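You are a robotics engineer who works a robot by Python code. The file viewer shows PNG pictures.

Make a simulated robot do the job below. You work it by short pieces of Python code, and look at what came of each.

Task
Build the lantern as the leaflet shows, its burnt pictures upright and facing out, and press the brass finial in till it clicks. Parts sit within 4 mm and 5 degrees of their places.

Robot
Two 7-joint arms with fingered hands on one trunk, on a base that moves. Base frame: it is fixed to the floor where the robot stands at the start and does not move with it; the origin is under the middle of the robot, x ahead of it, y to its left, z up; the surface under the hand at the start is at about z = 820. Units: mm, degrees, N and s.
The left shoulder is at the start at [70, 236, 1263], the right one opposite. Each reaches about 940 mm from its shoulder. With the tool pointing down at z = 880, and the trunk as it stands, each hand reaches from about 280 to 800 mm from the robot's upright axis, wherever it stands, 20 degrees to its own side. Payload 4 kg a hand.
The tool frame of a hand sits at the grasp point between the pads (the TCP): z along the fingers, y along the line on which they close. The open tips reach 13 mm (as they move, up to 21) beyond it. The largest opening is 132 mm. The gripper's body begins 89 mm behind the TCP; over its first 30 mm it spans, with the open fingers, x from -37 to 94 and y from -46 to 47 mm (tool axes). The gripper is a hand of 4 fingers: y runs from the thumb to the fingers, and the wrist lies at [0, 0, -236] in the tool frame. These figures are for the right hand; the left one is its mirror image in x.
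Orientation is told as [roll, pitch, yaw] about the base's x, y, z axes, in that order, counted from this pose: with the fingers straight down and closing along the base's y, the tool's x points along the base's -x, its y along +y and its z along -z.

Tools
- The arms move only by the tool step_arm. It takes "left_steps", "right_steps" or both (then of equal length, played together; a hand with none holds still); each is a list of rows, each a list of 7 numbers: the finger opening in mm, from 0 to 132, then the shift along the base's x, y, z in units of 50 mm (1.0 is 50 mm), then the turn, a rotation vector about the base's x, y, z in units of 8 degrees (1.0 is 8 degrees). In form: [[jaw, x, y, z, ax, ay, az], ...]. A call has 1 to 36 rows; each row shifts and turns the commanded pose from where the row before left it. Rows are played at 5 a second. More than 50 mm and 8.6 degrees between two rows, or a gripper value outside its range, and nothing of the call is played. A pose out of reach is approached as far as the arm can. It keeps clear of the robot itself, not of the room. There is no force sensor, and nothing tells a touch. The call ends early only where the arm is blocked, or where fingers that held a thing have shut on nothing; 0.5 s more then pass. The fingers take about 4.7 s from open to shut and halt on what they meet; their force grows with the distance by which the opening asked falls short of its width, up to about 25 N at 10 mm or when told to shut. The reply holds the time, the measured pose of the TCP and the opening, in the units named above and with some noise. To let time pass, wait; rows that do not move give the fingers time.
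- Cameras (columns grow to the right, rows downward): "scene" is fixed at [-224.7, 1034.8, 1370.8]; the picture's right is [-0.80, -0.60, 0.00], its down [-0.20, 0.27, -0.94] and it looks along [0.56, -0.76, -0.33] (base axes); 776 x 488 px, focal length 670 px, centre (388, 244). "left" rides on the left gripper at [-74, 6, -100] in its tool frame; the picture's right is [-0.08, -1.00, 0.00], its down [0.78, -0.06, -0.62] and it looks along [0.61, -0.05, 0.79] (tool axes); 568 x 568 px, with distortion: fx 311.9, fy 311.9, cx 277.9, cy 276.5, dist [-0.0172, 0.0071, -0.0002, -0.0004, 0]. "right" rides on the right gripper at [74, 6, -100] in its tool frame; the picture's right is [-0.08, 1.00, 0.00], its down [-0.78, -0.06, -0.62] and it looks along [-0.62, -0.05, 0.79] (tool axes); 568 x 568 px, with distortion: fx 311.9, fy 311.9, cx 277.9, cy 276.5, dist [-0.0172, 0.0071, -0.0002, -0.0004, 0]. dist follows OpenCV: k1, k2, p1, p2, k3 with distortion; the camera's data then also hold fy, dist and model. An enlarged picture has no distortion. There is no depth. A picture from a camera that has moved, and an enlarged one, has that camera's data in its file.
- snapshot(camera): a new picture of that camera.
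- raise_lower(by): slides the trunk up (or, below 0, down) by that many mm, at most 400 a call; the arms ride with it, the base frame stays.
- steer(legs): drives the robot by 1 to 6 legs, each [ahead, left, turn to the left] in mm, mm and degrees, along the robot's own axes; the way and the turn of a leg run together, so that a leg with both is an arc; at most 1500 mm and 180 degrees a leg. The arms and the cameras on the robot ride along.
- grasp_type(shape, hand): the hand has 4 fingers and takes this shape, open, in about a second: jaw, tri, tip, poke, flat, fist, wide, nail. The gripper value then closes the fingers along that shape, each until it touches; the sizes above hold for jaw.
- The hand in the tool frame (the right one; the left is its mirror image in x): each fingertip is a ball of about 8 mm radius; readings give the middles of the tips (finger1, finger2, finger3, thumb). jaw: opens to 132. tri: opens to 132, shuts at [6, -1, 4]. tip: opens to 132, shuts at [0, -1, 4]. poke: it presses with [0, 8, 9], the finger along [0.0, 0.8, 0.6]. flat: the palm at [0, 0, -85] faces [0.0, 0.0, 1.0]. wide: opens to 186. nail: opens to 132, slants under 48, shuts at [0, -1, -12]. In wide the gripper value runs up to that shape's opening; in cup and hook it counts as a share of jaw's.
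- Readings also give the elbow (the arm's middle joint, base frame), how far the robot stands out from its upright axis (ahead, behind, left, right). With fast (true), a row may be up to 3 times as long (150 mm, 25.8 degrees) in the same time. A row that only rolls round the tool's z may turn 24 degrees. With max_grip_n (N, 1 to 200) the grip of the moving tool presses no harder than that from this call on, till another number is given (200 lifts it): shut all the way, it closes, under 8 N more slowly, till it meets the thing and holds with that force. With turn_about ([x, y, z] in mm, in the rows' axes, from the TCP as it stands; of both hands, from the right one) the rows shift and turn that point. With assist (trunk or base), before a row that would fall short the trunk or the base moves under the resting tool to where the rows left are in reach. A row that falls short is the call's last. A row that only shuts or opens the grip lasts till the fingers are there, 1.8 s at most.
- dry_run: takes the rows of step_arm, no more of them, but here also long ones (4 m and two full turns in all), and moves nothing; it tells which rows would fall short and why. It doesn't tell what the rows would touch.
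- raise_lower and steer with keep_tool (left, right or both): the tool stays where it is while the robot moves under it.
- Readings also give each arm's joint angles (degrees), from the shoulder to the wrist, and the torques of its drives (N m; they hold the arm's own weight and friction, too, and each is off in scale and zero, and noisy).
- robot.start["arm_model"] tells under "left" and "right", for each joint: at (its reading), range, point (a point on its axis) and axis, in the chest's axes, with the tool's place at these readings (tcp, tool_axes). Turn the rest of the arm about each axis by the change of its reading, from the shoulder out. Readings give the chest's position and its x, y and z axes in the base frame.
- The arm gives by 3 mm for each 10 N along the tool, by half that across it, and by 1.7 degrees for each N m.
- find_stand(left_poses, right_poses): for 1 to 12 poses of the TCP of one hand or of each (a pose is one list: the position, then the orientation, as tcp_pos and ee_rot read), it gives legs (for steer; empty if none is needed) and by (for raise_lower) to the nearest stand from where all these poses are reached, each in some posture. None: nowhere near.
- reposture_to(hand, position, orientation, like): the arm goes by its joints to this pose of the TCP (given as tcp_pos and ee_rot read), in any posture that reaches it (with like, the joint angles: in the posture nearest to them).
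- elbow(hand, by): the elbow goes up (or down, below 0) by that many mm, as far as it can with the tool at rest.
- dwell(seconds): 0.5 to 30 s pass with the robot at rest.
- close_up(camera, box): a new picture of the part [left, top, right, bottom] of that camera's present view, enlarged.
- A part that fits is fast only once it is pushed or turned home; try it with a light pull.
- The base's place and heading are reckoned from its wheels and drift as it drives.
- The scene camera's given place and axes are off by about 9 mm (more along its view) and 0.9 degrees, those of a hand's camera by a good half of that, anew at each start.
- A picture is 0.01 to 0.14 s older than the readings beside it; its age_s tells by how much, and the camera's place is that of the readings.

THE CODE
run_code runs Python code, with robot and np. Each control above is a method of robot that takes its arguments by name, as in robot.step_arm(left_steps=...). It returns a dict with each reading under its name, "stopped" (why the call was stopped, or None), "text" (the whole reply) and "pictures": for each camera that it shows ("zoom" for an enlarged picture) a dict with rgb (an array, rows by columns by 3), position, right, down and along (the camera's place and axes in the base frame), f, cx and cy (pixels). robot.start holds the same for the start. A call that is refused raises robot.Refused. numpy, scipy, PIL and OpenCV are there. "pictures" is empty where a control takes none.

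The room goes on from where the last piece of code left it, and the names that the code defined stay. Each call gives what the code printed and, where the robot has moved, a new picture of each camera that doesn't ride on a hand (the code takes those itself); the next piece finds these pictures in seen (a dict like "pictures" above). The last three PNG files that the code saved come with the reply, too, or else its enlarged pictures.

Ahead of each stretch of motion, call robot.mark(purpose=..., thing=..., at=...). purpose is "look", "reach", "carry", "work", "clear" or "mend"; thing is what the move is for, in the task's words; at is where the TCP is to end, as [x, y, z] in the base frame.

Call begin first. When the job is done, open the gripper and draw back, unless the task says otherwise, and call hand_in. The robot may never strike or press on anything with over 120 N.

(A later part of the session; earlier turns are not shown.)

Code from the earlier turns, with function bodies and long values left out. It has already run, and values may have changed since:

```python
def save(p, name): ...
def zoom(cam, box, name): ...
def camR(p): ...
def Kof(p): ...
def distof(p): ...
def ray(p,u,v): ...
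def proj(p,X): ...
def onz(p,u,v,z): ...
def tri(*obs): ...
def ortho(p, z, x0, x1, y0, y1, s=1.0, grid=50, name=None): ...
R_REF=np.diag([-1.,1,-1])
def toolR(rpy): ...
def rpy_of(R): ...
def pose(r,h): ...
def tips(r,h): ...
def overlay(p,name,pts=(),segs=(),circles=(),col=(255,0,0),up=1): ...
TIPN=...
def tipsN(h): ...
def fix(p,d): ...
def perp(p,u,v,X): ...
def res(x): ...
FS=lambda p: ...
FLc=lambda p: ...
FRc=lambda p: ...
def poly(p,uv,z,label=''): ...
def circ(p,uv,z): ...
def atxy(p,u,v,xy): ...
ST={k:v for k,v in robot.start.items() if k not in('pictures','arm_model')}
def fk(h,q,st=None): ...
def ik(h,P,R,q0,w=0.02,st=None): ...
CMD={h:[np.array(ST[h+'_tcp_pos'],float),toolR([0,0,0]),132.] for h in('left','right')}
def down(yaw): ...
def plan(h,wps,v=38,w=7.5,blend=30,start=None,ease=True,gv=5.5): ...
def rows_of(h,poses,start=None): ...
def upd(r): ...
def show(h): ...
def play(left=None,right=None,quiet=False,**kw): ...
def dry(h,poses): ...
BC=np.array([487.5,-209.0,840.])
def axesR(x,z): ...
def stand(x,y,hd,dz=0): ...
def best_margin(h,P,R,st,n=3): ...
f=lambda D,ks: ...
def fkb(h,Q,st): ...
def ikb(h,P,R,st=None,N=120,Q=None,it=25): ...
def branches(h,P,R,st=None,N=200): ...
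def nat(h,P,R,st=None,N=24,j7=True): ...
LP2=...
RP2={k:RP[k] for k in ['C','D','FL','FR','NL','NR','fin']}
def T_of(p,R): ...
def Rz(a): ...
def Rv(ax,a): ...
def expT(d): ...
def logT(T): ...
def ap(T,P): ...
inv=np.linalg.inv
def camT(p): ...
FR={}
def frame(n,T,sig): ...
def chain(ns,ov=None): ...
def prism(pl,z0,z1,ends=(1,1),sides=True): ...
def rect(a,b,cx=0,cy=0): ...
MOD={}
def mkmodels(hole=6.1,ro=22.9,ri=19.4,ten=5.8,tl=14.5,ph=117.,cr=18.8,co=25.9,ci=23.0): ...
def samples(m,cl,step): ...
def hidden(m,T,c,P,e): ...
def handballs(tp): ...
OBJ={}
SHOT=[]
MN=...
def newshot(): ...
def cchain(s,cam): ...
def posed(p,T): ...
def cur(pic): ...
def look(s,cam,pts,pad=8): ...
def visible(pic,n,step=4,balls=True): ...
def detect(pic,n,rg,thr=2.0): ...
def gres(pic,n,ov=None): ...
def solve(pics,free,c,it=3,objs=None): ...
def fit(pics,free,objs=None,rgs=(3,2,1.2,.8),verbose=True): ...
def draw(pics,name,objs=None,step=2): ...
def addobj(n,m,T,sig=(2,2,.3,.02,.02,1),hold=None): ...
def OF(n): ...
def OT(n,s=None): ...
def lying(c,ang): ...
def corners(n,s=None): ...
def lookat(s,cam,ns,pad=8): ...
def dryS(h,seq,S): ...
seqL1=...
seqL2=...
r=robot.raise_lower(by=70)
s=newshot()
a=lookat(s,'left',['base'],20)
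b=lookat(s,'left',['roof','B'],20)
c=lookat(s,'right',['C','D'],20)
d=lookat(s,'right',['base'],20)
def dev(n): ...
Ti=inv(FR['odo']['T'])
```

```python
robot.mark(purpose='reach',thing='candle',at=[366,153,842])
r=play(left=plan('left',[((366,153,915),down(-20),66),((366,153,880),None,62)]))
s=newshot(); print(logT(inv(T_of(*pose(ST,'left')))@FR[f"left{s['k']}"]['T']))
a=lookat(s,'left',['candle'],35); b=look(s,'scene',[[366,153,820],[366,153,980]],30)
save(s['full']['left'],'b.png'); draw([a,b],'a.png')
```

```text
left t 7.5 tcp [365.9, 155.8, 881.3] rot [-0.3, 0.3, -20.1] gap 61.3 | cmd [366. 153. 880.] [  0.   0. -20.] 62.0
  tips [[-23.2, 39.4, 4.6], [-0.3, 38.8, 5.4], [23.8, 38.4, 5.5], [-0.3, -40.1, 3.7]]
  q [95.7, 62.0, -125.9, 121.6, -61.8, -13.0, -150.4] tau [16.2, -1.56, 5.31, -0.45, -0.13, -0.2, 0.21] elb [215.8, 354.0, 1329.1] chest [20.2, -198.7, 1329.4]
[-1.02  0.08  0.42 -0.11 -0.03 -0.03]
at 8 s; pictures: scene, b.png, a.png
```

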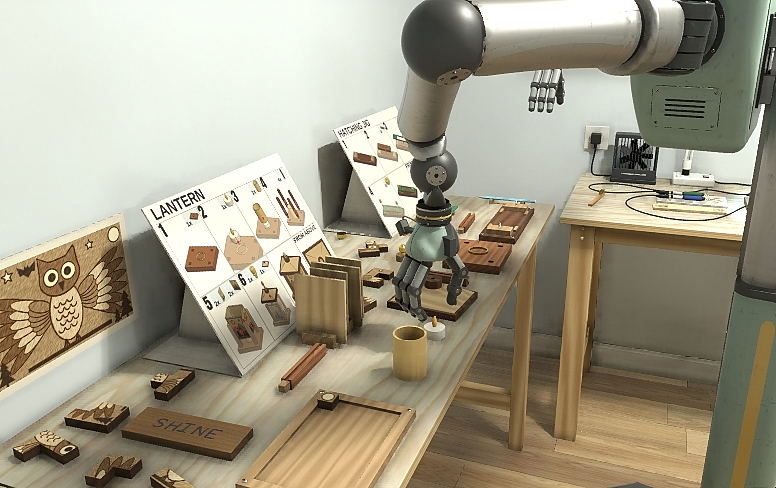

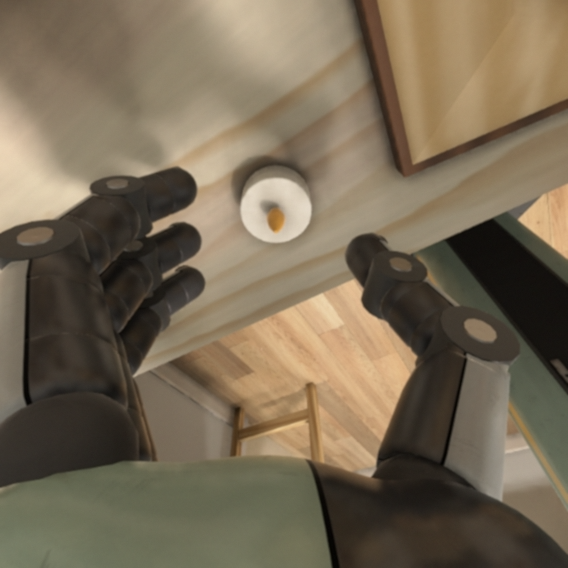

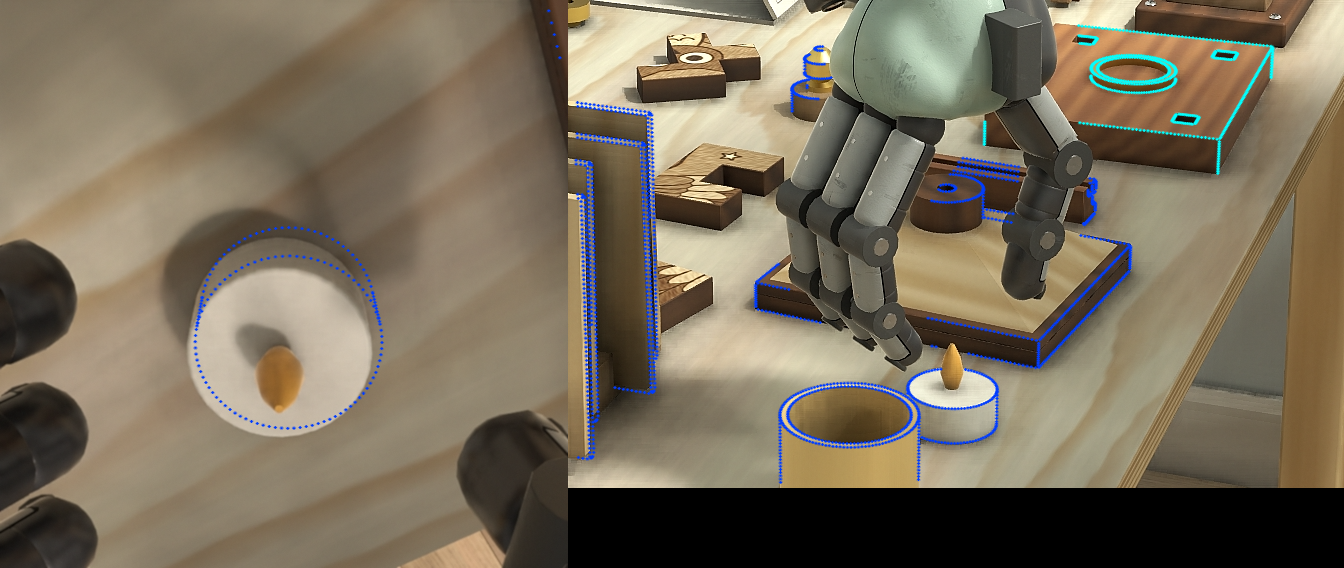

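```python
_samples=samples
def samples(m,cl,step):
    if 'B' not in m: return _samples(m,cl,step)
    P=[];D=[]
    for c,r,dr in m['B']:
        d=c-cl; L=np.linalg.norm(d); d/=L; a=dr-d*(dr@d); a/=np.linalg.norm(a); b=np.cross(d,a)
        for t in np.radians(np.linspace(-50,50,11)):
            P.append(c-d*r*r/L+r*np.sqrt(1-(r/L)**2)*(a*np.cos(t)+b*np.sin(t))); D.append(-a*np.sin(t)+b*np.cos(t))
    return np.array(P),np.array(D)
_visible=visible
def visible(pic,n,step=4,balls=True): return _visible(pic,n,step,balls and not n.startswith('tips'))
def addtips(s,h,which=(0,1,2,3)):
    tp=np.array(s['st'][h+'_fingertips'],float); tp[:,0]=TIPN[h][:,0]; mn=f"tips{h}{s['k']}"
    MOD[mn]=dict(B=[(tp[i],8.3 if i<3 else 9.2,np.array([0,-1 if i<3 else 1,.9])) for i in which],box=[],cyl=[]); s['obj']['tips'+h]=(mn,[f"{h}{s['k']}"])
    return look(s,h,ap(FR[f"{h}{s['k']}"]['T'],tp[list(which)]),14)
def handballs(tp):
    B=[]
    for i,t in enumerate(np.array(tp,float)):
        s=-1 if i==3 else 1; root=np.array([t[0],s*24,-84.]); L=np.linalg.norm(t-root); bul=np.sqrt(max((107 if i<3 else 104)**2-L*L,0))*0.42; n=np.cross([-s,0,0],(t-root)/L)
        for a in np.linspace(0,1,16): B.append((*(t+(root-t)*a+n*bul*4*a*(1-a)),9.8+min(a*30,4)))
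    for x in(-15,15):
        for y in(-18,18): B.append((x,y,-110,28))
    for z in(-140,-170,-200,-230): B.append((0,0,z,36))
    return np.array(B)
c=addtips(s,'left'); d=lookat(s,'left',['roof']); e=lookat(s,'scene',['candle'],20)
FR[OF('candle')]['sig'][2]=0.05
fit([a,d],['left2'],objs=['candle','roof'],rgs=(4,3,2)); print(dev('left2'))
fit([c],['left2'],objs=['tipsleft'],rgs=(1.5,)); print(gres(c,'tipsleft'))
draw([a,c,d],'a.png')
def allpics(): return [p for s in SHOT for p in s['pics'] if p and not p.get('bad')]
def allfree(pics): return list(dict.fromkeys(f for p in pics for n in p['G'] for f in p['cc']+p['s']['obj'][n][1]))
for p in s['pics']:
    for n in s['obj']: detect(p,n,1.5)
fit(allpics(),allfree(allpics()),rgs=(1.5,1,.8),verbose=False)
for n in allfree(allpics()): print(n,dev(n))
draw([a,c,d],'b.png')
print('candle in tool',(inv(FR['left2']['T'])@OT('candle'))[:3,3], OT('candle')[:3,3], FR['left2']['T'][:3,3])
```

```text
left 2 {'candle': (73, 0.08), 'roof': (5, 0.11)}
  left 2 {'candle': (44, 0.11), 'roof': (59, 0.1)}
[-2.2  -1.64  0.18  0.05  0.   -0.05]
  left 2 {'tipsleft': (43, 0.61)}
[ 0.54  0.59  0.71  0.67  0.6   0.52  0.4   0.08 -0.12 -0.26 -0.61  0.13  0.14  0.07 -0.09 -0.19 -0.3  -0.41 -0.61 -0.8  -0.88 -1.04  0.05 -0.
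 -0.23 -0.4  -0.6  -0.72 -0.85 -1.07 -1.29 -1.33  0.61  0.69  0.96  1.02  0.94  0.92  0.96  0.99  0.9   0.75  0.62]
scene [-0.24  2.86  6.6   0.09  0.04 -0.08]
base#0 [ 0.38 -0.36 -0.19 -0.01  0.02 -0.01]
roof#0 [-0.8  -0.19 -0.62 -0.02  0.02  0.09]
B#0 [-0.43 -0.74 -0.5  -0.13 -0.01 -0.  ]
C#0 [-0.27  0.16  0.66  0.11 -0.01  0.  ]
D#0 [-0.1   0.16  0.5   0.21 -0.    0.  ]
candle#0 [-0.67  0.31  0.07 -0.   -0.   -0.  ]
A#0 [-0.23  1.32  0.73  0.03 -0.01  0.  ]
P4#0 [-1.04 -1.06 -1.28  0.38 -0.25  2.3 ]
holder#0 [-0.7  -0.2  -0.06  0.   -0.    0.  ]
chim#0 [-0.76  0.52  0.3  -0.01 -0.   -0.01]
P1#0 [-0.97 -0.68 -0.98  0.57 -0.1  -0.28]
P2#0 [-0.91 -0.46 -1.29 -1.92 -0.01 -0.62]
P3#0 [-0.8  -0.41 -1.21  1.18 -0.05 -0.16]
finial#0 [-2.18  1.81 -0.18 -0.    0.    0.  ]
left0 [0.07 0.64 1.14 0.09 0.03 0.13]
mleft [ 0.94  6.24 -1.33  0.26  0.21  0.24]
right0 [ 0.28  0.53 -0.22  0.02  0.01 -0.02]
mright [ 3.5   1.19  4.42  0.   -0.05  0.26]
left1 [ 0.23  1.16 -0.77  0.02 -0.05  0.17]
right1 [-0.11 -0.01  0.25 -0.02 -0.01  0.03]
left2 [-1.12 -0.5   0.95 -0.03 -0.   -0.17]
candle in tool [ 0.78 -2.58 59.66] [365.82 152.46 820.27] [367.76 154.67 879.91]
at 8 s; pictures: a.png, b.png
```

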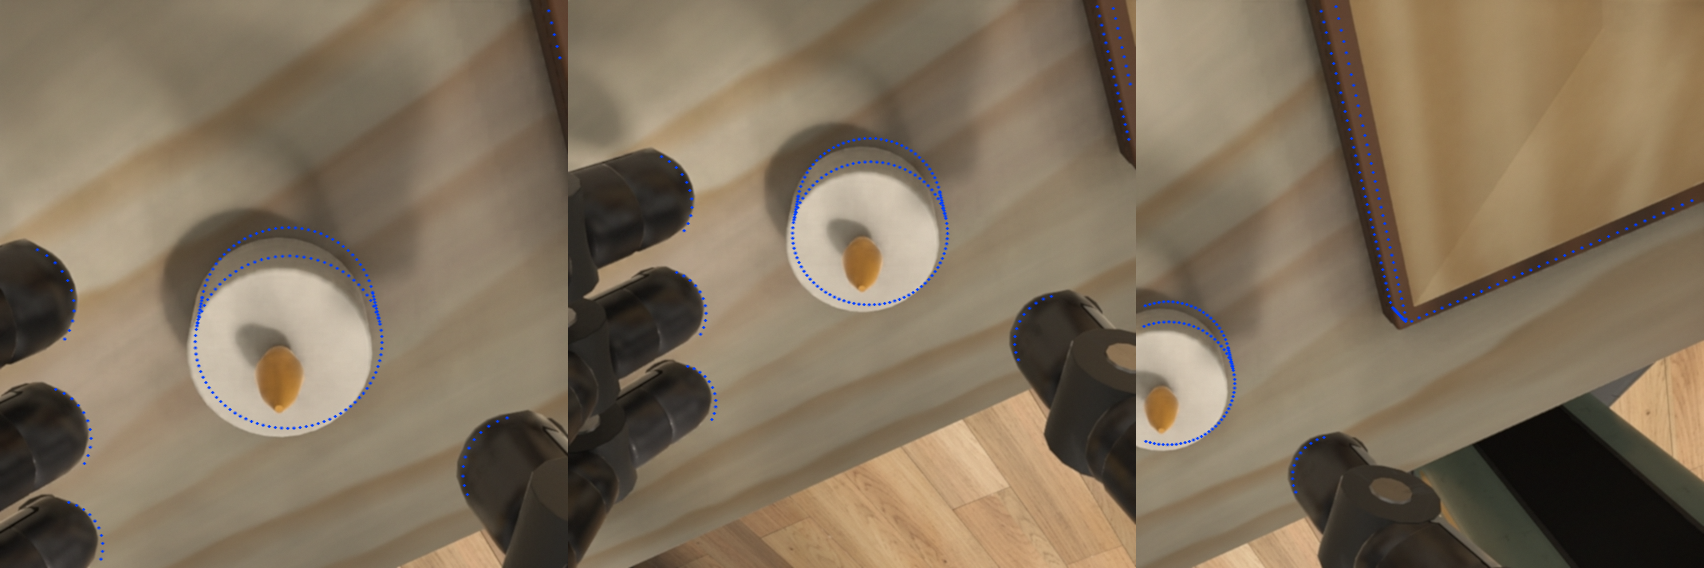

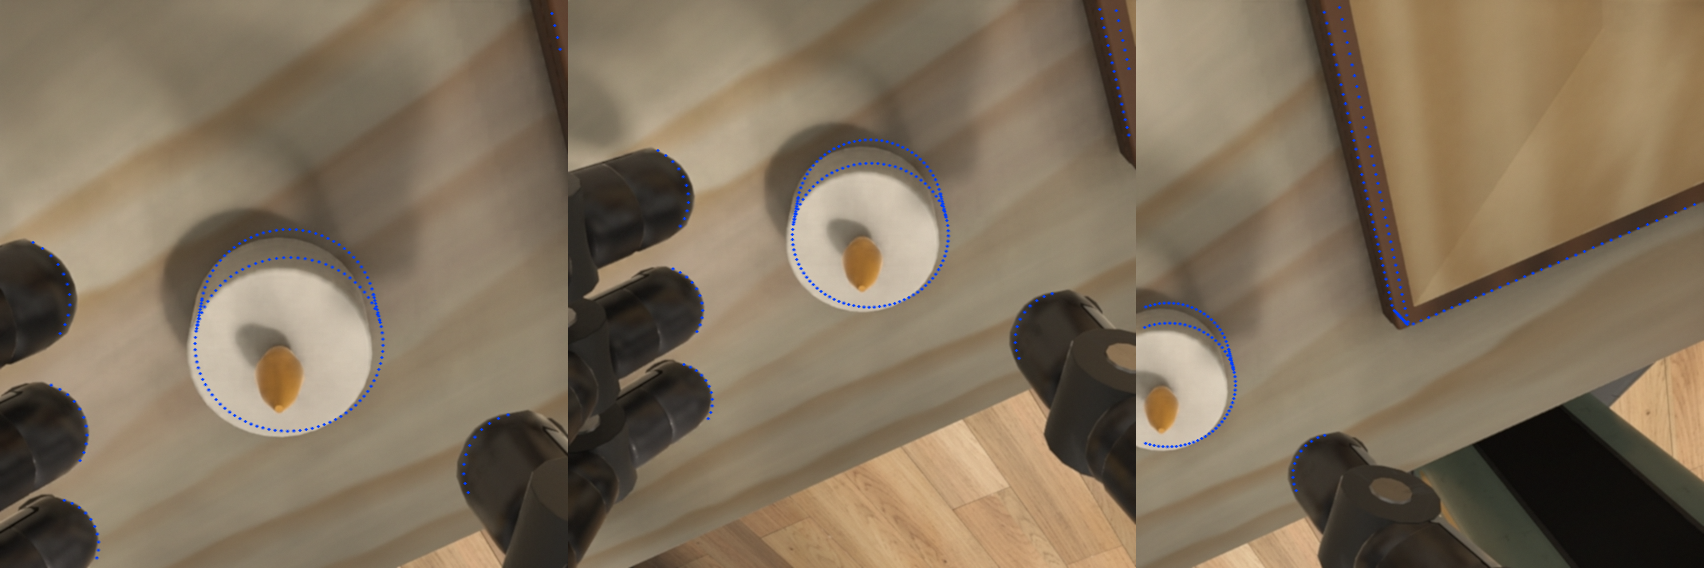

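```python
fit([a,d],['left2'],objs=['candle','roof'],rgs=(4,3,2)); print(dev('left2'))
def globalfit(rgs=(1.5,1,.8),show=True):
    P=allpics()
    for p in P:
        for n in p['s']['obj']: detect(p,n,rgs[0])
    fit(P,allfree(P),rgs=rgs,verbose=False)
    if show:
        for n in allfree(P):
            if '#' not in n or n.startswith('base'): print(n,dev(n))
globalfit()
draw([a,c,d],'b.png')
print('candle in tool',(inv(FR['left2']['T'])@OT('candle'))[:3,3], OT('candle')[:3,3], FR['left2']['T'][:3,3])
```

```text
left 2 {'candle': (73, 0.09), 'roof': (5, 0.08)}
  left 2 {'candle': (44, 0.13), 'roof': (59, 0.08)}
[-3.3  -2.15  0.01  0.06 -0.03  0.02]
scene [ 1.29  3.18  5.99  0.1  -0.03 -0.1 ]
base#0 [ 0.53  0.02 -0.17 -0.01  0.02  0.06]
left0 [ 0.95  1.47  2.03  0.03 -0.02  0.08]
mleft [ 1.41  6.3  -2.57  0.2   0.25  0.25]
right0 [ 0.38  0.52 -0.2   0.02  0.01 -0.03]
mright [ 3.83  1.47  4.56 -0.01 -0.01  0.21]
left1 [ 0.53  1.83  0.21 -0.06 -0.06  0.12]
right1 [-0.13 -0.    0.23 -0.02 -0.01  0.03]
left2 [-2.37 -1.42  0.68  0.01  0.07  0.01]
candle in tool [ 2.55 -1.42 59.93] [365.33 152.85 820.28] [368.62 153.38 880.19]
at 8 s; pictures: b.png
```

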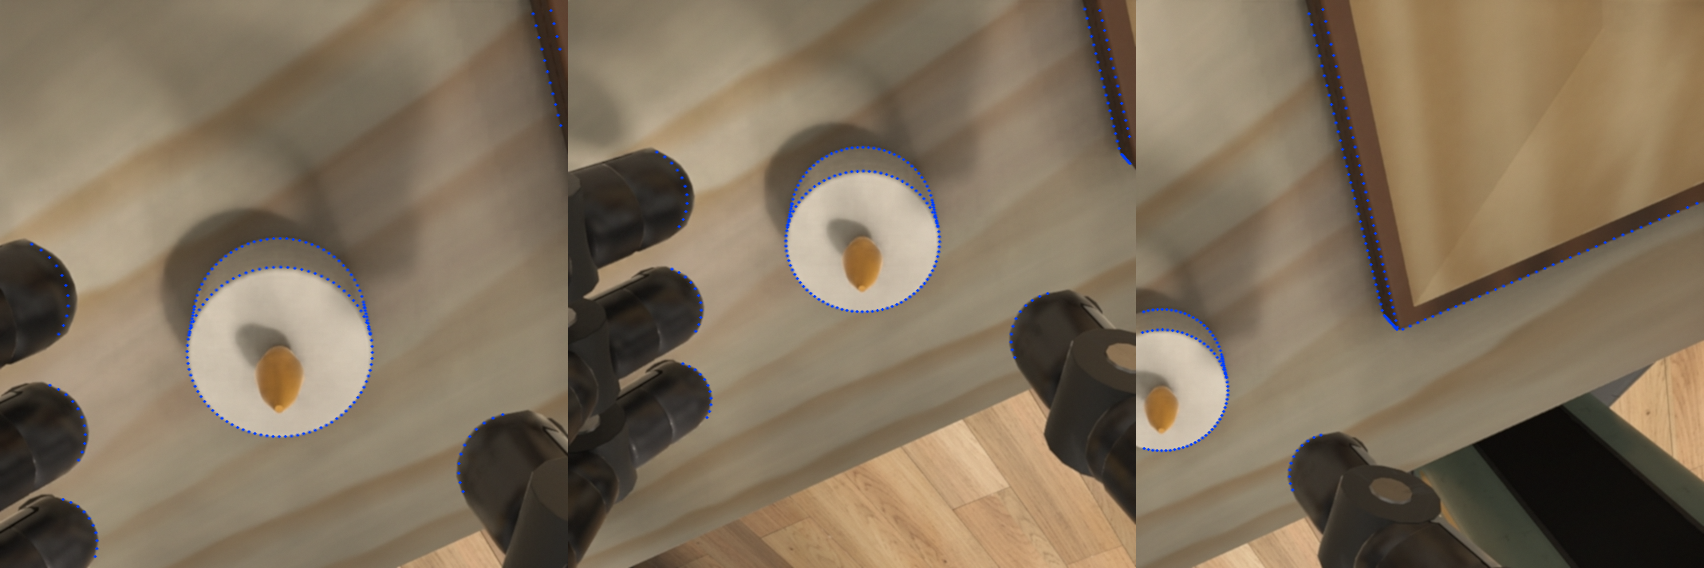

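```python
def TT(h,s=None): return FR[f"{h}{(s or SHOT[-1])['k']}"]['T']
def aim(h,T,s=None):
    s=s or SHOT[-1]; E=TT(h,s); c=s['cmd'][h]; return c[0]+T[:3,3]-E[:3,3], T[:3,:3]@E[:3,:3].T@c[1]
def grip(h,g,n=1,**kw): return play(**{h:[(CMD[h][0],CMD[h][1],g)]*n},**kw)
R=down(-20); T=T_of(OT('candle')[:3,3]-R@[0,-.5,17],R)
p,R=aim('left',T); print(p)
play(left=plan('left',[(p,R,50)],v=15))
grip('left',31)
s=newshot(); k=s['k']
for f in FR:
    if f[:4]=='left' or f[:5]=='right': FR[f]['sig']=np.array([1.5,1.5,1,.15,.15,.15])
a=addtips(s,'left'); d=lookat(s,'left',['roof']); e=lookat(s,'scene',['candle'],30)
FR[f'left{k}']['T']=T
draw([a,e],'a.png')
```

```text
[362.88 152.94 837.09]
left t 9.0 tcp [361.6, 154.8, 838.3] rot [0.0, -0.2, -20.1] gap 48.8 | cmd [362.88 152.94 837.09] [  0.19  -0.34 -19.91] 50.0
  tips [[-22.5, 33.2, 5.4], [-0.4, 33.1, 5.2], [22.5, 32.9, 5.0], [-0.1, -32.3, 2.3]]
  q [89.5, 60.2, -127.0, 117.7, -55.6, -16.8, -153.4] tau [16.31, 0.44, 5.03, 0.43, -0.01, -0.24, 0.17] elb [228.2, 349.4, 1310.9] chest [20.1, -198.7, 1329.4]
left t 10.3 tcp [361.9, 154.6, 838.7] rot [0.0, -0.3, -20.1] gap 31.0 | cmd [362.88 152.94 837.09] [  0.19  -0.34 -19.91] 31
  tips [[-22.0, 20.2, 3.9], [0.0, 27.9, 5.9], [23.1, 20.3, 3.5], [-0.3, -23.1, 3.2]]
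  q [89.5, 60.2, -127.0, 117.8, -55.6, -16.8, -153.4] tau [15.96, -0.28, 4.81, 0.39, -0.21, -0.25, 0.22] elb [224.1, 350.8, 1309.8] chest [20.1, -198.8, 1329.5]
at 10 s; pictures: scene, a.png
```

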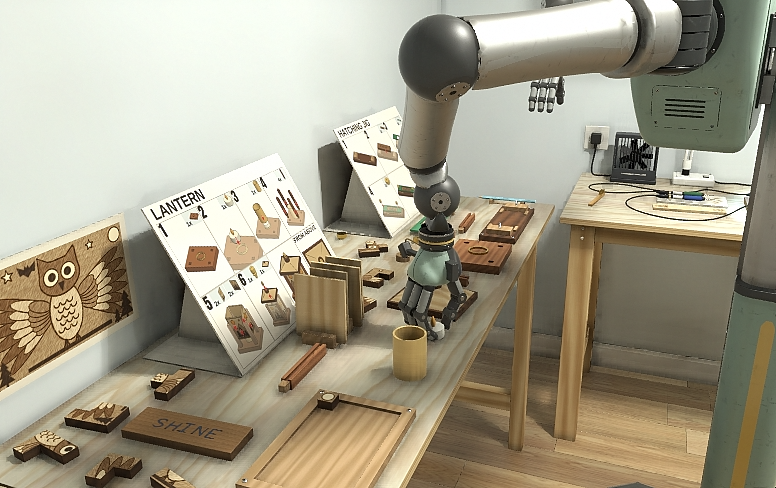

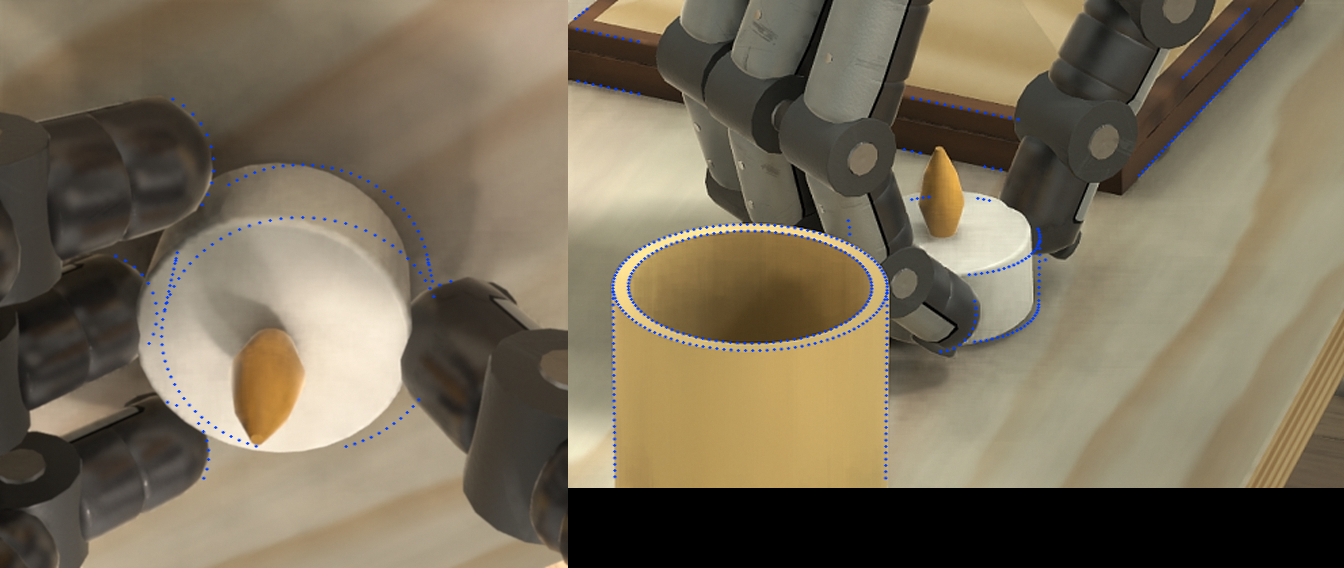

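```python
s['pics']=[]
_newshot=newshot
def newshot():
    s=_newshot()
    for h in MN: FR[f"{h}{s['k']}"]['sig']=np.array([1.5,1.5,1.2,.15,.15,.15])
    return s
G=T_of([0,2.7,17],R_REF)
addobj('candle','candle',G,(2,2,2,3,3,.1),'left')
BT=lambda: FR[OF('base')]['T']
Tt=T_of(ap(BT(),[0,0,14]),Rz(-50))@inv(G)
robot.mark(purpose='carry',thing='candle',at=[float(a) for a in Tt[:3,3]-[0,0,13]])
p0=CMD['left'][0]
play(left=plan('left',[(p0+[0,0,20],None,None,12),(p0+[0,0,80],None,None,25),(Tt[:3,3]+[0,0,45],Tt[:3,:3],None,34),(Tt[:3,3],None,None,20)]))
s=newshot(); k=s['k']
a=lookat(s,'left',['candle'],15); b=lookat(s,'left',['base']); c=lookat(s,'scene',['base','candle'],5); d=lookat(s,'scene',['candle'],15)
draw([a,b],'a.png'); draw([d],'b.png')
```

```text
left t 15.4 tcp [489.7, -212.1, 872.9] rot [-0.3, 0.0, -49.8] gap 30.2 | cmd [ 488.93 -213.23  870.82] [  0.   0. -50.] 31.0
  tips [[-22.6, 23.9, 5.2], [0.6, 22.8, 5.3], [23.0, 23.8, 5.2], [0.1, -24.7, 3.8]]
  q [88.2, -2.5, -115.5, 83.2, -64.2, 1.1, -149.3] tau [23.2, -0.03, 6.22, -1.76, -0.04, -0.22, 0.13] elb [411.0, 34.8, 1308.9] chest [21.2, -201.0, 1334.0]
at 15 s; pictures: scene, a.png, b.png
```

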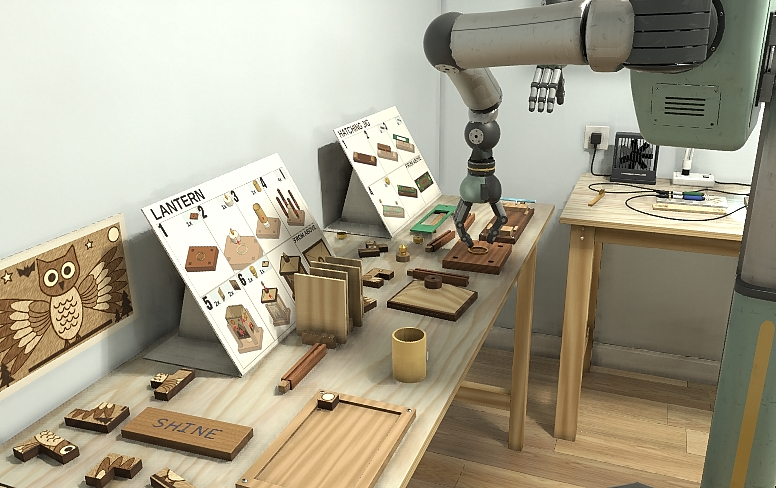

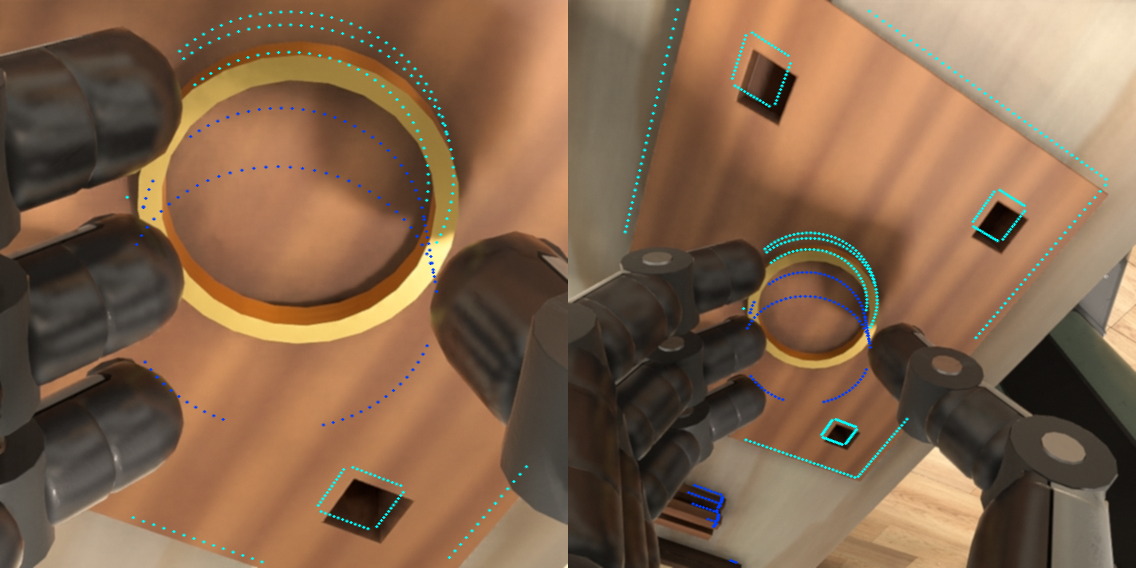

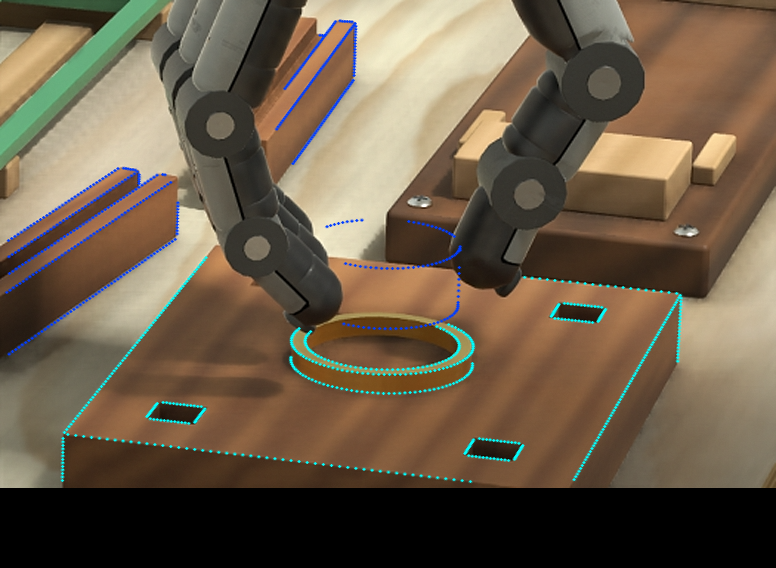

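```python
Z1=zoom('scene',[360,300,480,400],'a.png')
Z2=zoom('scene',[400,330,460,375],'b.png')
save(s['full']['left'],'c.png')
```

```text
at 15 s; pictures: a.png, b.png, c.png
```

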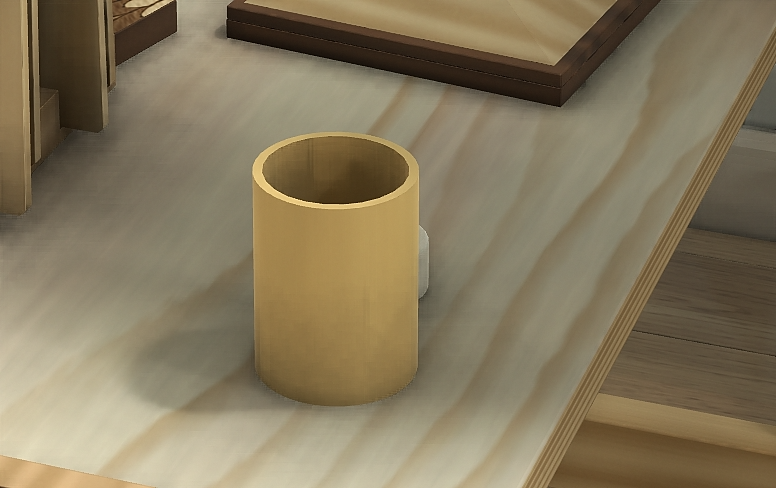

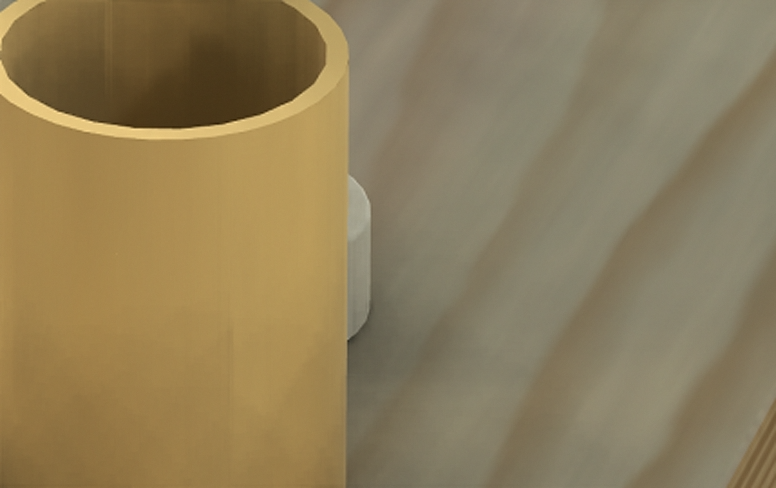

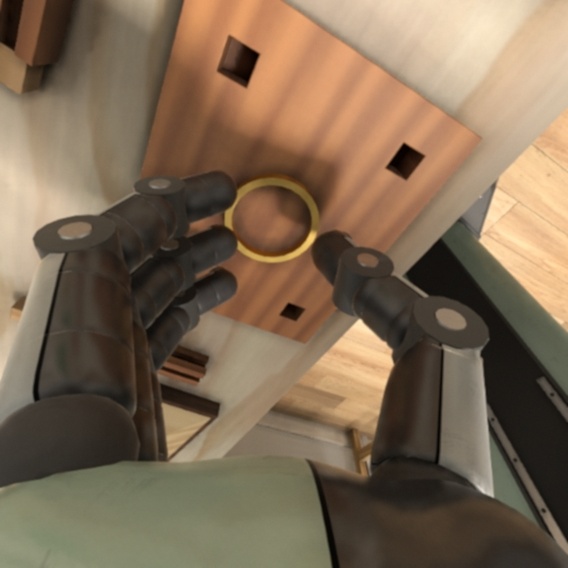

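```python
SC=lambda p: posed(p,FR['scene']['T'])
X=onz(SC(Z2),371,206,836); o=FR['scene']['T'][:3,3]; dd=(X-o)[:2]; dd/=np.linalg.norm(dd); cc=X[:2]-18.8*np.array([dd[1],-dd[0]]); print(cc)
ch=circ(SC(Z1),[(252,170),(335,131),(419,170),(335,209)],890.3); print(ch)
addobj('candle','candle',T_of([*cc,820.2],Rz(0)),(4,4,.1,.02,.02,1)); addobj('chim','chim',T_of([*ch[0],820.2],Rz(0)),(3,3,.1,.02,.02,1))
def reobj(s,n):
    m,f,hold=OBJ[n]; s['obj'][n]=(m,([f"{hold}{s['k']}"] if hold in MN else [hold] if hold else [])+[f])
reobj(s,'candle'); reobj(s,'chim')
e=lookat(s,'scene',['chim','candle']); fit([e],[OF('chim'),OF('candle')],objs=['chim','candle']); print(OT('chim')[:3,3],OT('candle')[:3,3])
Lk=f'left{k}'
FR[Lk]['T']=FR[Lk]['T0']@expT(np.array([-4.5,1,0,0,0,0]))
fit([a,b],[Lk],objs=['base'],rgs=(3,2,1.5,1)); print(dev(Lk),TT('left')[:3,3])
f=addtips(s,'left'); draw([b,f],'a.png'); draw([d],'b.png'); draw([e],'c.png')
```

```text
[344.48 235.34]
(array([322.13, 287.6 ]), np.float64(52.6), array([-0.1,  0.1, -0.1,  0.1]))
  scene 4 {'chim': (196, 0.16), 'candle': (17, 0.04)}
[322.24 287.5  820.21] [343.86 236.59 820.2 ]
  left 4 {'base': (128, 0.07)}
  left 4 {'base': (243, 0.13)}
[-4.02  1.34 -0.42 -0.23  0.31  0.22] [ 491.64 -213.39  873.77]
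at 15 s; pictures: a.png, b.png, c.png
```

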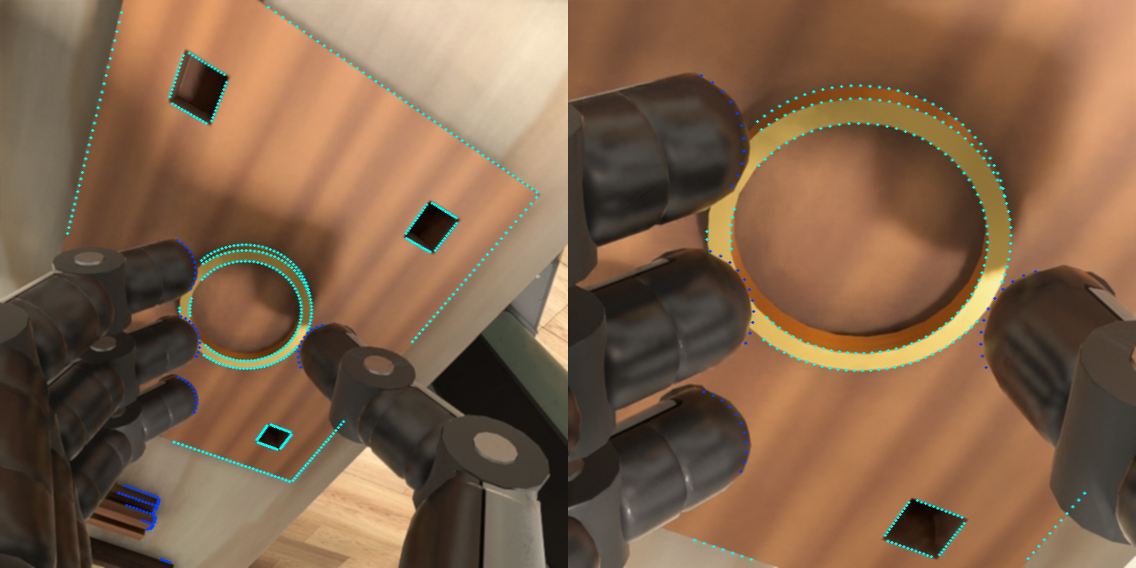

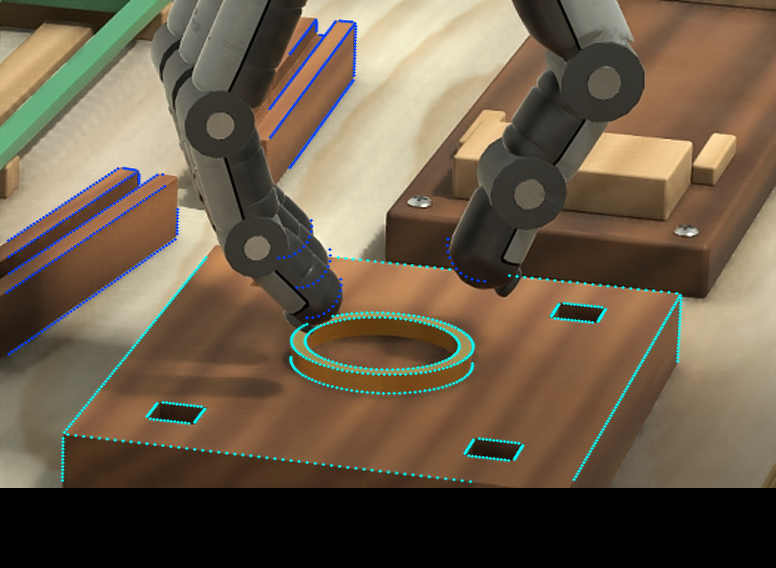

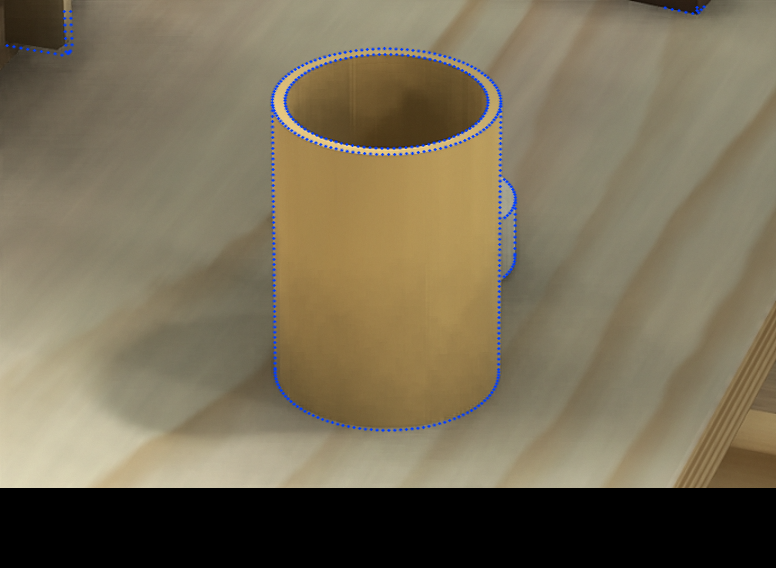

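```python
def scenetips(s,h,which):
    tp=np.array(s['st'][h+'_fingertips'],float); tp[:,0]=TIPN[h][:,0]; mn=f"tipsS{h}{s['k']}"
    MOD[mn]=dict(B=[(tp[i],8.3 if i<3 else 9.0,np.array([0,-1 if i<3 else 1,.7])) for i in which],box=[],cyl=[]); s['obj']['tipsS'+h]=(mn,[f"{h}{s['k']}"])
def visible(pic,n,step=4,balls=True):
    if n.startswith('tips') and n not in (['tipsSleft','tipsSright'] if pic['cam']=='scene' else ['tips'+pic['cam']]): return np.zeros((0,3)),np.zeros((0,2)),np.zeros((0,2)),np.zeros(0)
    if n in pic.get('skip',()): return np.zeros((0,3)),np.zeros((0,2)),np.zeros((0,2)),np.zeros(0)
    return _visible(pic,n,step,balls and not n.startswith('tips'))
scenetips(s,'left',(2,3)); detect(d,'tipsSleft',3); print(gres(d,'tipsSleft'))
P=allpics()
for p_ in (f,): detect(p_,'tipsleft',1)
solve(P,allfree(P),1.0,it=5)
globalfit()
draw([d,f],'a.png')
print(gres(d,'tipsSleft'))
print({n:OT(n)[:3,3] for n in('base','candle','chim')})
```

```text
[-0.93 -0.49  0.02  0.41  1.07  1.41  1.87  2.05  1.96  1.98  1.82  2.11  1.9   1.69  1.36  0.91  0.16 -0.3   0.11 -0.17 -0.58 -0.64]
scene [-0.63  2.85  6.14  0.09  0.04 -0.07]
base#0 [ 0.51 -0.02 -0.22 -0.02  0.03  0.02]
left0 [ 1.18  1.31  3.35  0.05 -0.13  0.04]
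mleft [ 1.4   5.94 -4.03  0.04  0.17  0.33]
right0 [ 0.12  0.58 -0.27  0.03 -0.   -0.  ]
mright [ 3.66  0.95  4.4  -0.   -0.01  0.25]
left1 [ 1.09  2.25  1.39  0.04 -0.2   0.07]
right1 [-0.52 -0.1   0.37 -0.04  0.    0.03]
left2 [-2.21 -1.47  1.72 -0.02  0.11 -0.02]
left4 [-3.04  1.12  1.15 -0.07  0.21  0.1 ]
[-0.31 -0.32 -0.15  0.05  0.1   0.22  0.34  0.23  0.02  0.02 -0.11  0.5   0.46  0.33  0.34  0.17  0.05 -0.31 -0.53  0.15  0.18  0.08]
{'base': array([ 490.99, -211.54,  839.78]), 'candle': array([344.5 , 236.71, 820.2 ]), 'chim': array([322.98, 287.62, 820.21])}
at 15 s; pictures: a.png
```

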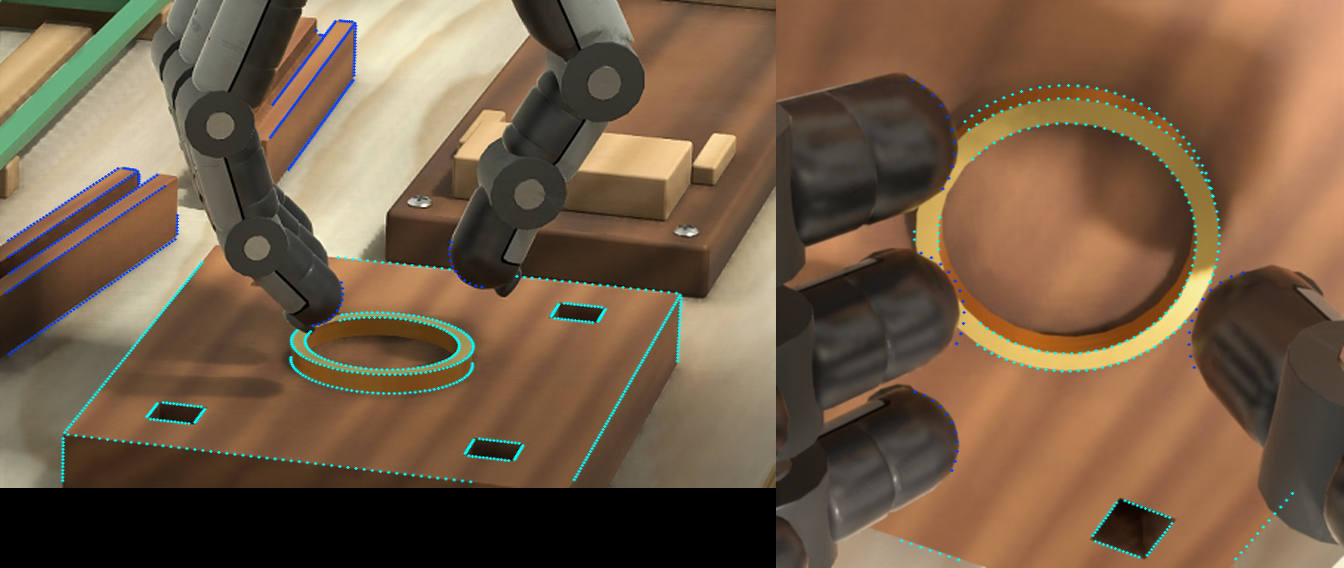

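```python
c0=OT('candle')[:3,3]
robot.mark(purpose='mend',thing='candle',at=[float(c0[0]),float(c0[1]),835.])
p0=CMD['left'][0]
play(left=plan('left',[(p0+[0,0,50],None,36,25),((c0[0]-2,c0[1],920),down(113),50)],w=8))
s=newshot(); k=s['k']; Lk=f'left{k}'
a=lookat(s,'left',['candle','chim'],10); b=lookat(s,'left',['roof']); c=look(s,'scene',tips(ST,'left'),25); d=lookat(s,'left',['base'])
draw([a,b],'a.png'); scenetips(s,'left',(0,3)); draw([c],'b.png')
```

```text
left t 20.9 tcp [342.4, 240.7, 923.7] rot [0.0, 0.2, 113.1] gap 47.8 | cmd [342.5  236.71 920.  ] [  0.   0. 113.] 50.0
  tips [[-22.8, 32.2, 5.7], [1.1, 33.3, 4.9], [23.9, 31.6, 5.5], [-0.5, -33.8, 3.8]]
  q [93.3, 80.2, -113.0, 121.5, -72.6, -9.7, -32.8] tau [11.68, -1.7, 5.57, -0.49, -0.04, -0.2, 0.12] elb [113.9, 387.9, 1329.4] chest [19.7, -198.5, 1332.6]
at 21 s; pictures: scene, a.png, b.png
```

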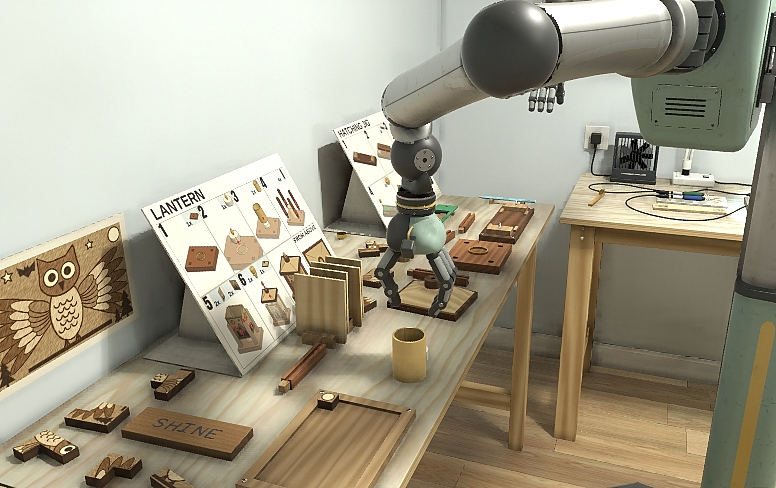

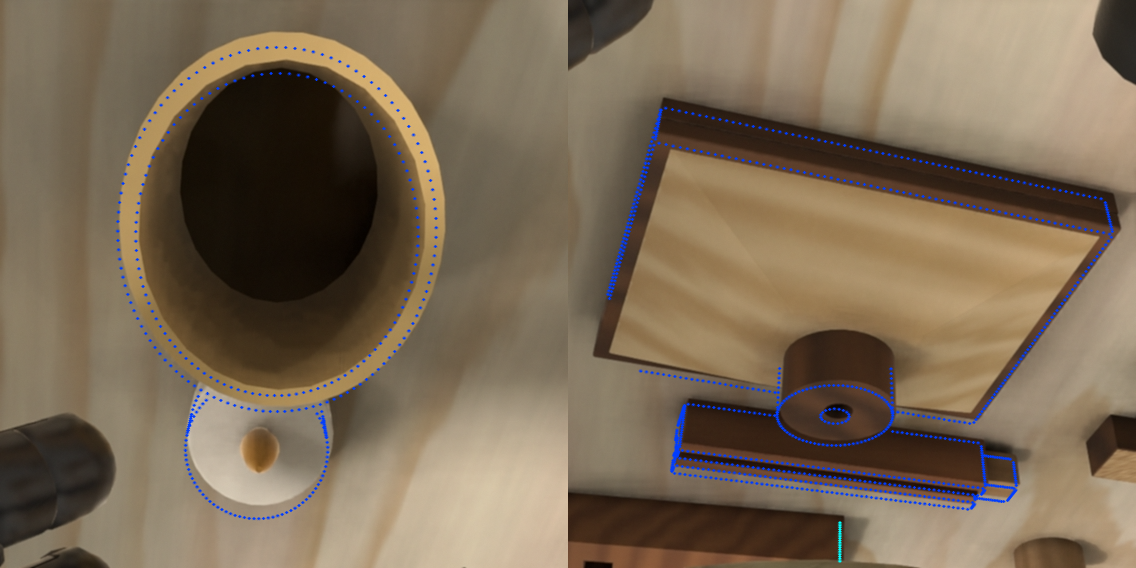

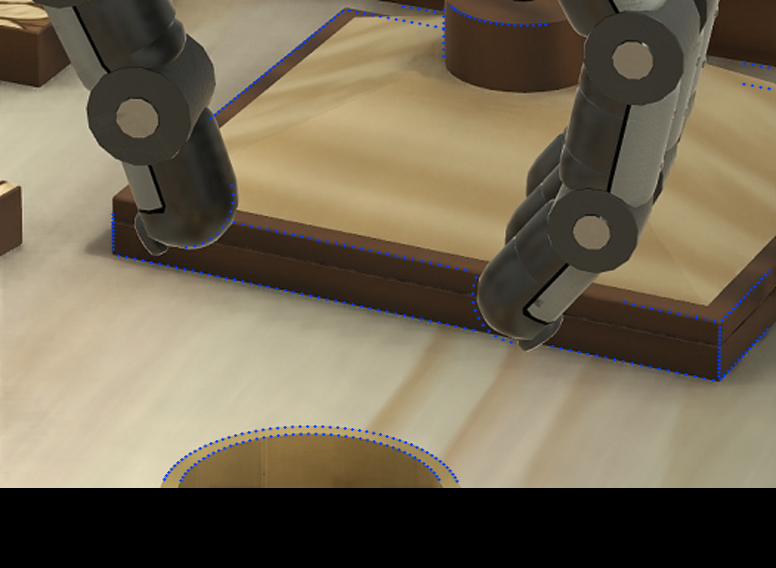

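```python
fit([a,b,d],[Lk],objs=['chim','roof','B','base'],rgs=(4,3,2,1.5)); print(dev(Lk))
fit([a],[OF('candle')],objs=['candle'],rgs=(4,3,2,1)); f=addtips(s,'left')
globalfit()
draw([a,b,f],'a.png')
print((inv(TT('left'))@OT('candle'))[:3,3],(inv(TT('left'))@OT('chim'))[:3,3],TT('left')[:3,3],rpy_of(TT('left')[:3,:3]))
```

```text
left 5 {'chim': (115, 0.24)}
  left 5 {'roof': (203, 0.67), 'B': (206, 0.39), 'base': (9, 0.4)}
  left 5 {'roof': (9, 0.7), 'B': (79, 0.73), 'base': (16, 0.37)}
[1.59 1.46 0.35 0.96 0.02 0.2 ]
  left 5 {'candle': (42, 0.18)}
scene [-1.28  2.37  5.97  0.06  0.07 -0.07]
base#0 [ 0.36  0.23 -0.2  -0.02  0.03 -0.02]
left0 [ 1.05  1.49  3.18 -0.05 -0.2   0.  ]
mleft [ 1.27  5.7  -3.86 -0.06  0.21  0.45]
right0 [ 0.12  0.6  -0.28  0.03 -0.   -0.  ]
mright [ 3.84  0.75  4.24  0.02 -0.02  0.28]
left1 [ 1.    2.47  1.16 -0.06 -0.26  0.03]
right1 [-0.48 -0.09  0.38 -0.04  0.    0.03]
left2 [-2.27 -1.2   1.58 -0.03  0.12 -0.05]
left4 [-2.82  1.09  1.07 -0.09  0.17  0.06]
left5 [1.86 0.74 0.91 0.27 0.13 0.11]
[  0.3    0.42 103.09] [-52.06   0.32 103.17] [343.81 239.49 923.32] [ -0.21   0.08 113.11]
at 21 s; pictures: a.png
```

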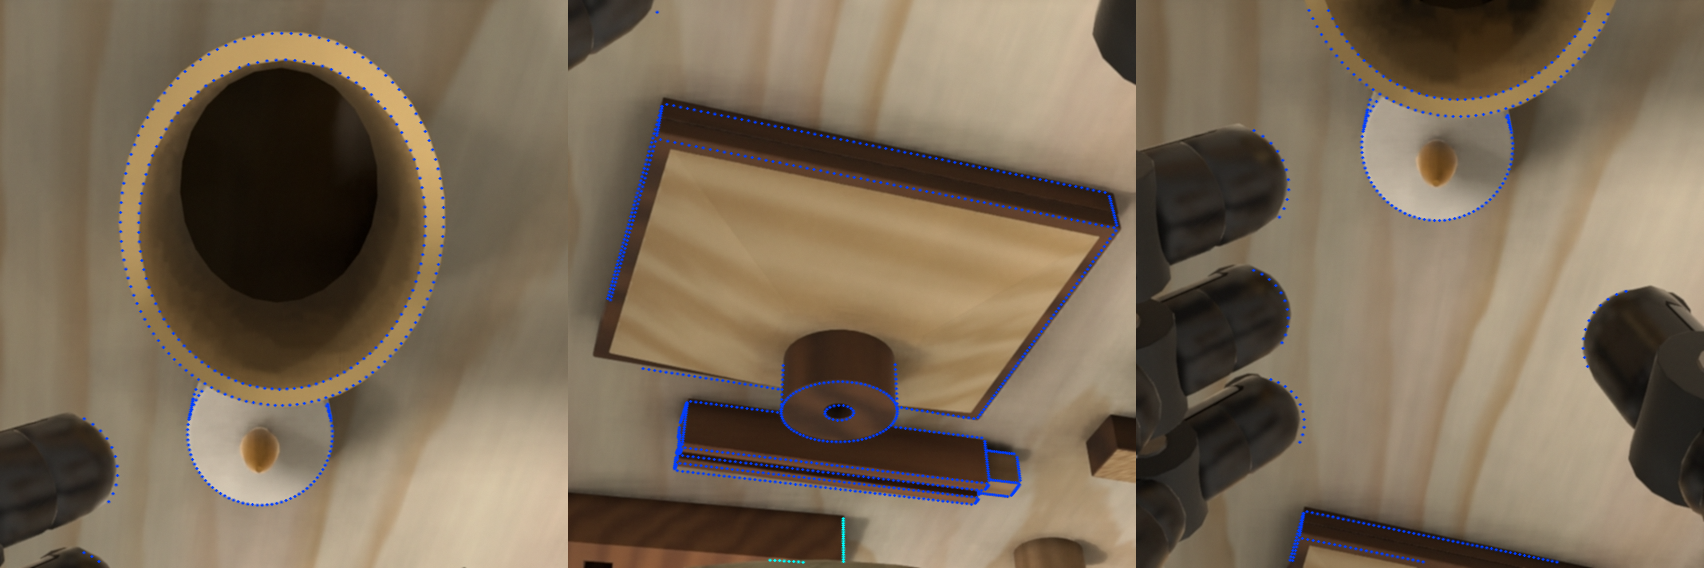

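```python
R=down(123); T=T_of(OT('candle')[:3,3]-R@[0,-.5,15.0],R)
p,R=aim('left',T); print(p)
play(left=plan('left',[(p+[0,0,15],R,50,22),(p,R,50,10)]))
grip('left',0,max_grip_n=5)
s=newshot(); k=s['k']; Lk=f'left{k}'; FR[Lk]['T']=T
a=look(s,'left',tips(ST,'left'),25); c=look(s,'scene',tips(ST,'left'),25)
draw([a,c],'a.png',objs=[]); s['pics']=[]
```

```text
[342.21 236.01 831.91]
left t 23.1 tcp [343.1, 239.2, 834.3] rot [0.2, -0.4, 123.1] gap 48.4 | cmd [342.21 236.01 831.91] [  0.21  -0.08 122.89] 50.0
  tips [[-22.8, 32.2, 5.7], [1.1, 33.3, 4.9], [23.0, 32.8, 5.0], [-0.5, -33.8, 3.8]]
  q [84.2, 73.2, -120.3, 112.7, -57.2, -14.7, -26.9] tau [12.1, 0.11, 4.88, 0.16, 0.11, -0.09, 0.23] elb [152.5, 377.9, 1305.6] chest [19.9, -198.5, 1332.4]
left t 25.5 tcp [343.2, 238.8, 834.2] rot [0.2, -0.4, 123.1] gap 24.6 | cmd [342.21 236.01 831.91] [  0.21  -0.08 122.89] 0
  tips [[-22.8, 14.2, 5.0], [-0.4, 25.6, 4.6], [23.5, 7.7, 5.8], [0.0, -26.4, 2.9]]
  q [84.2, 73.2, -120.3, 112.8, -57.2, -14.8, -26.8] tau [12.49, 0.64, 4.72, -0.27, -0.36, -0.15, 0.19] elb [152.5, 377.9, 1305.6] chest [20.0, -198.6, 1332.3]
at 26 s; pictures: scene, a.png
```

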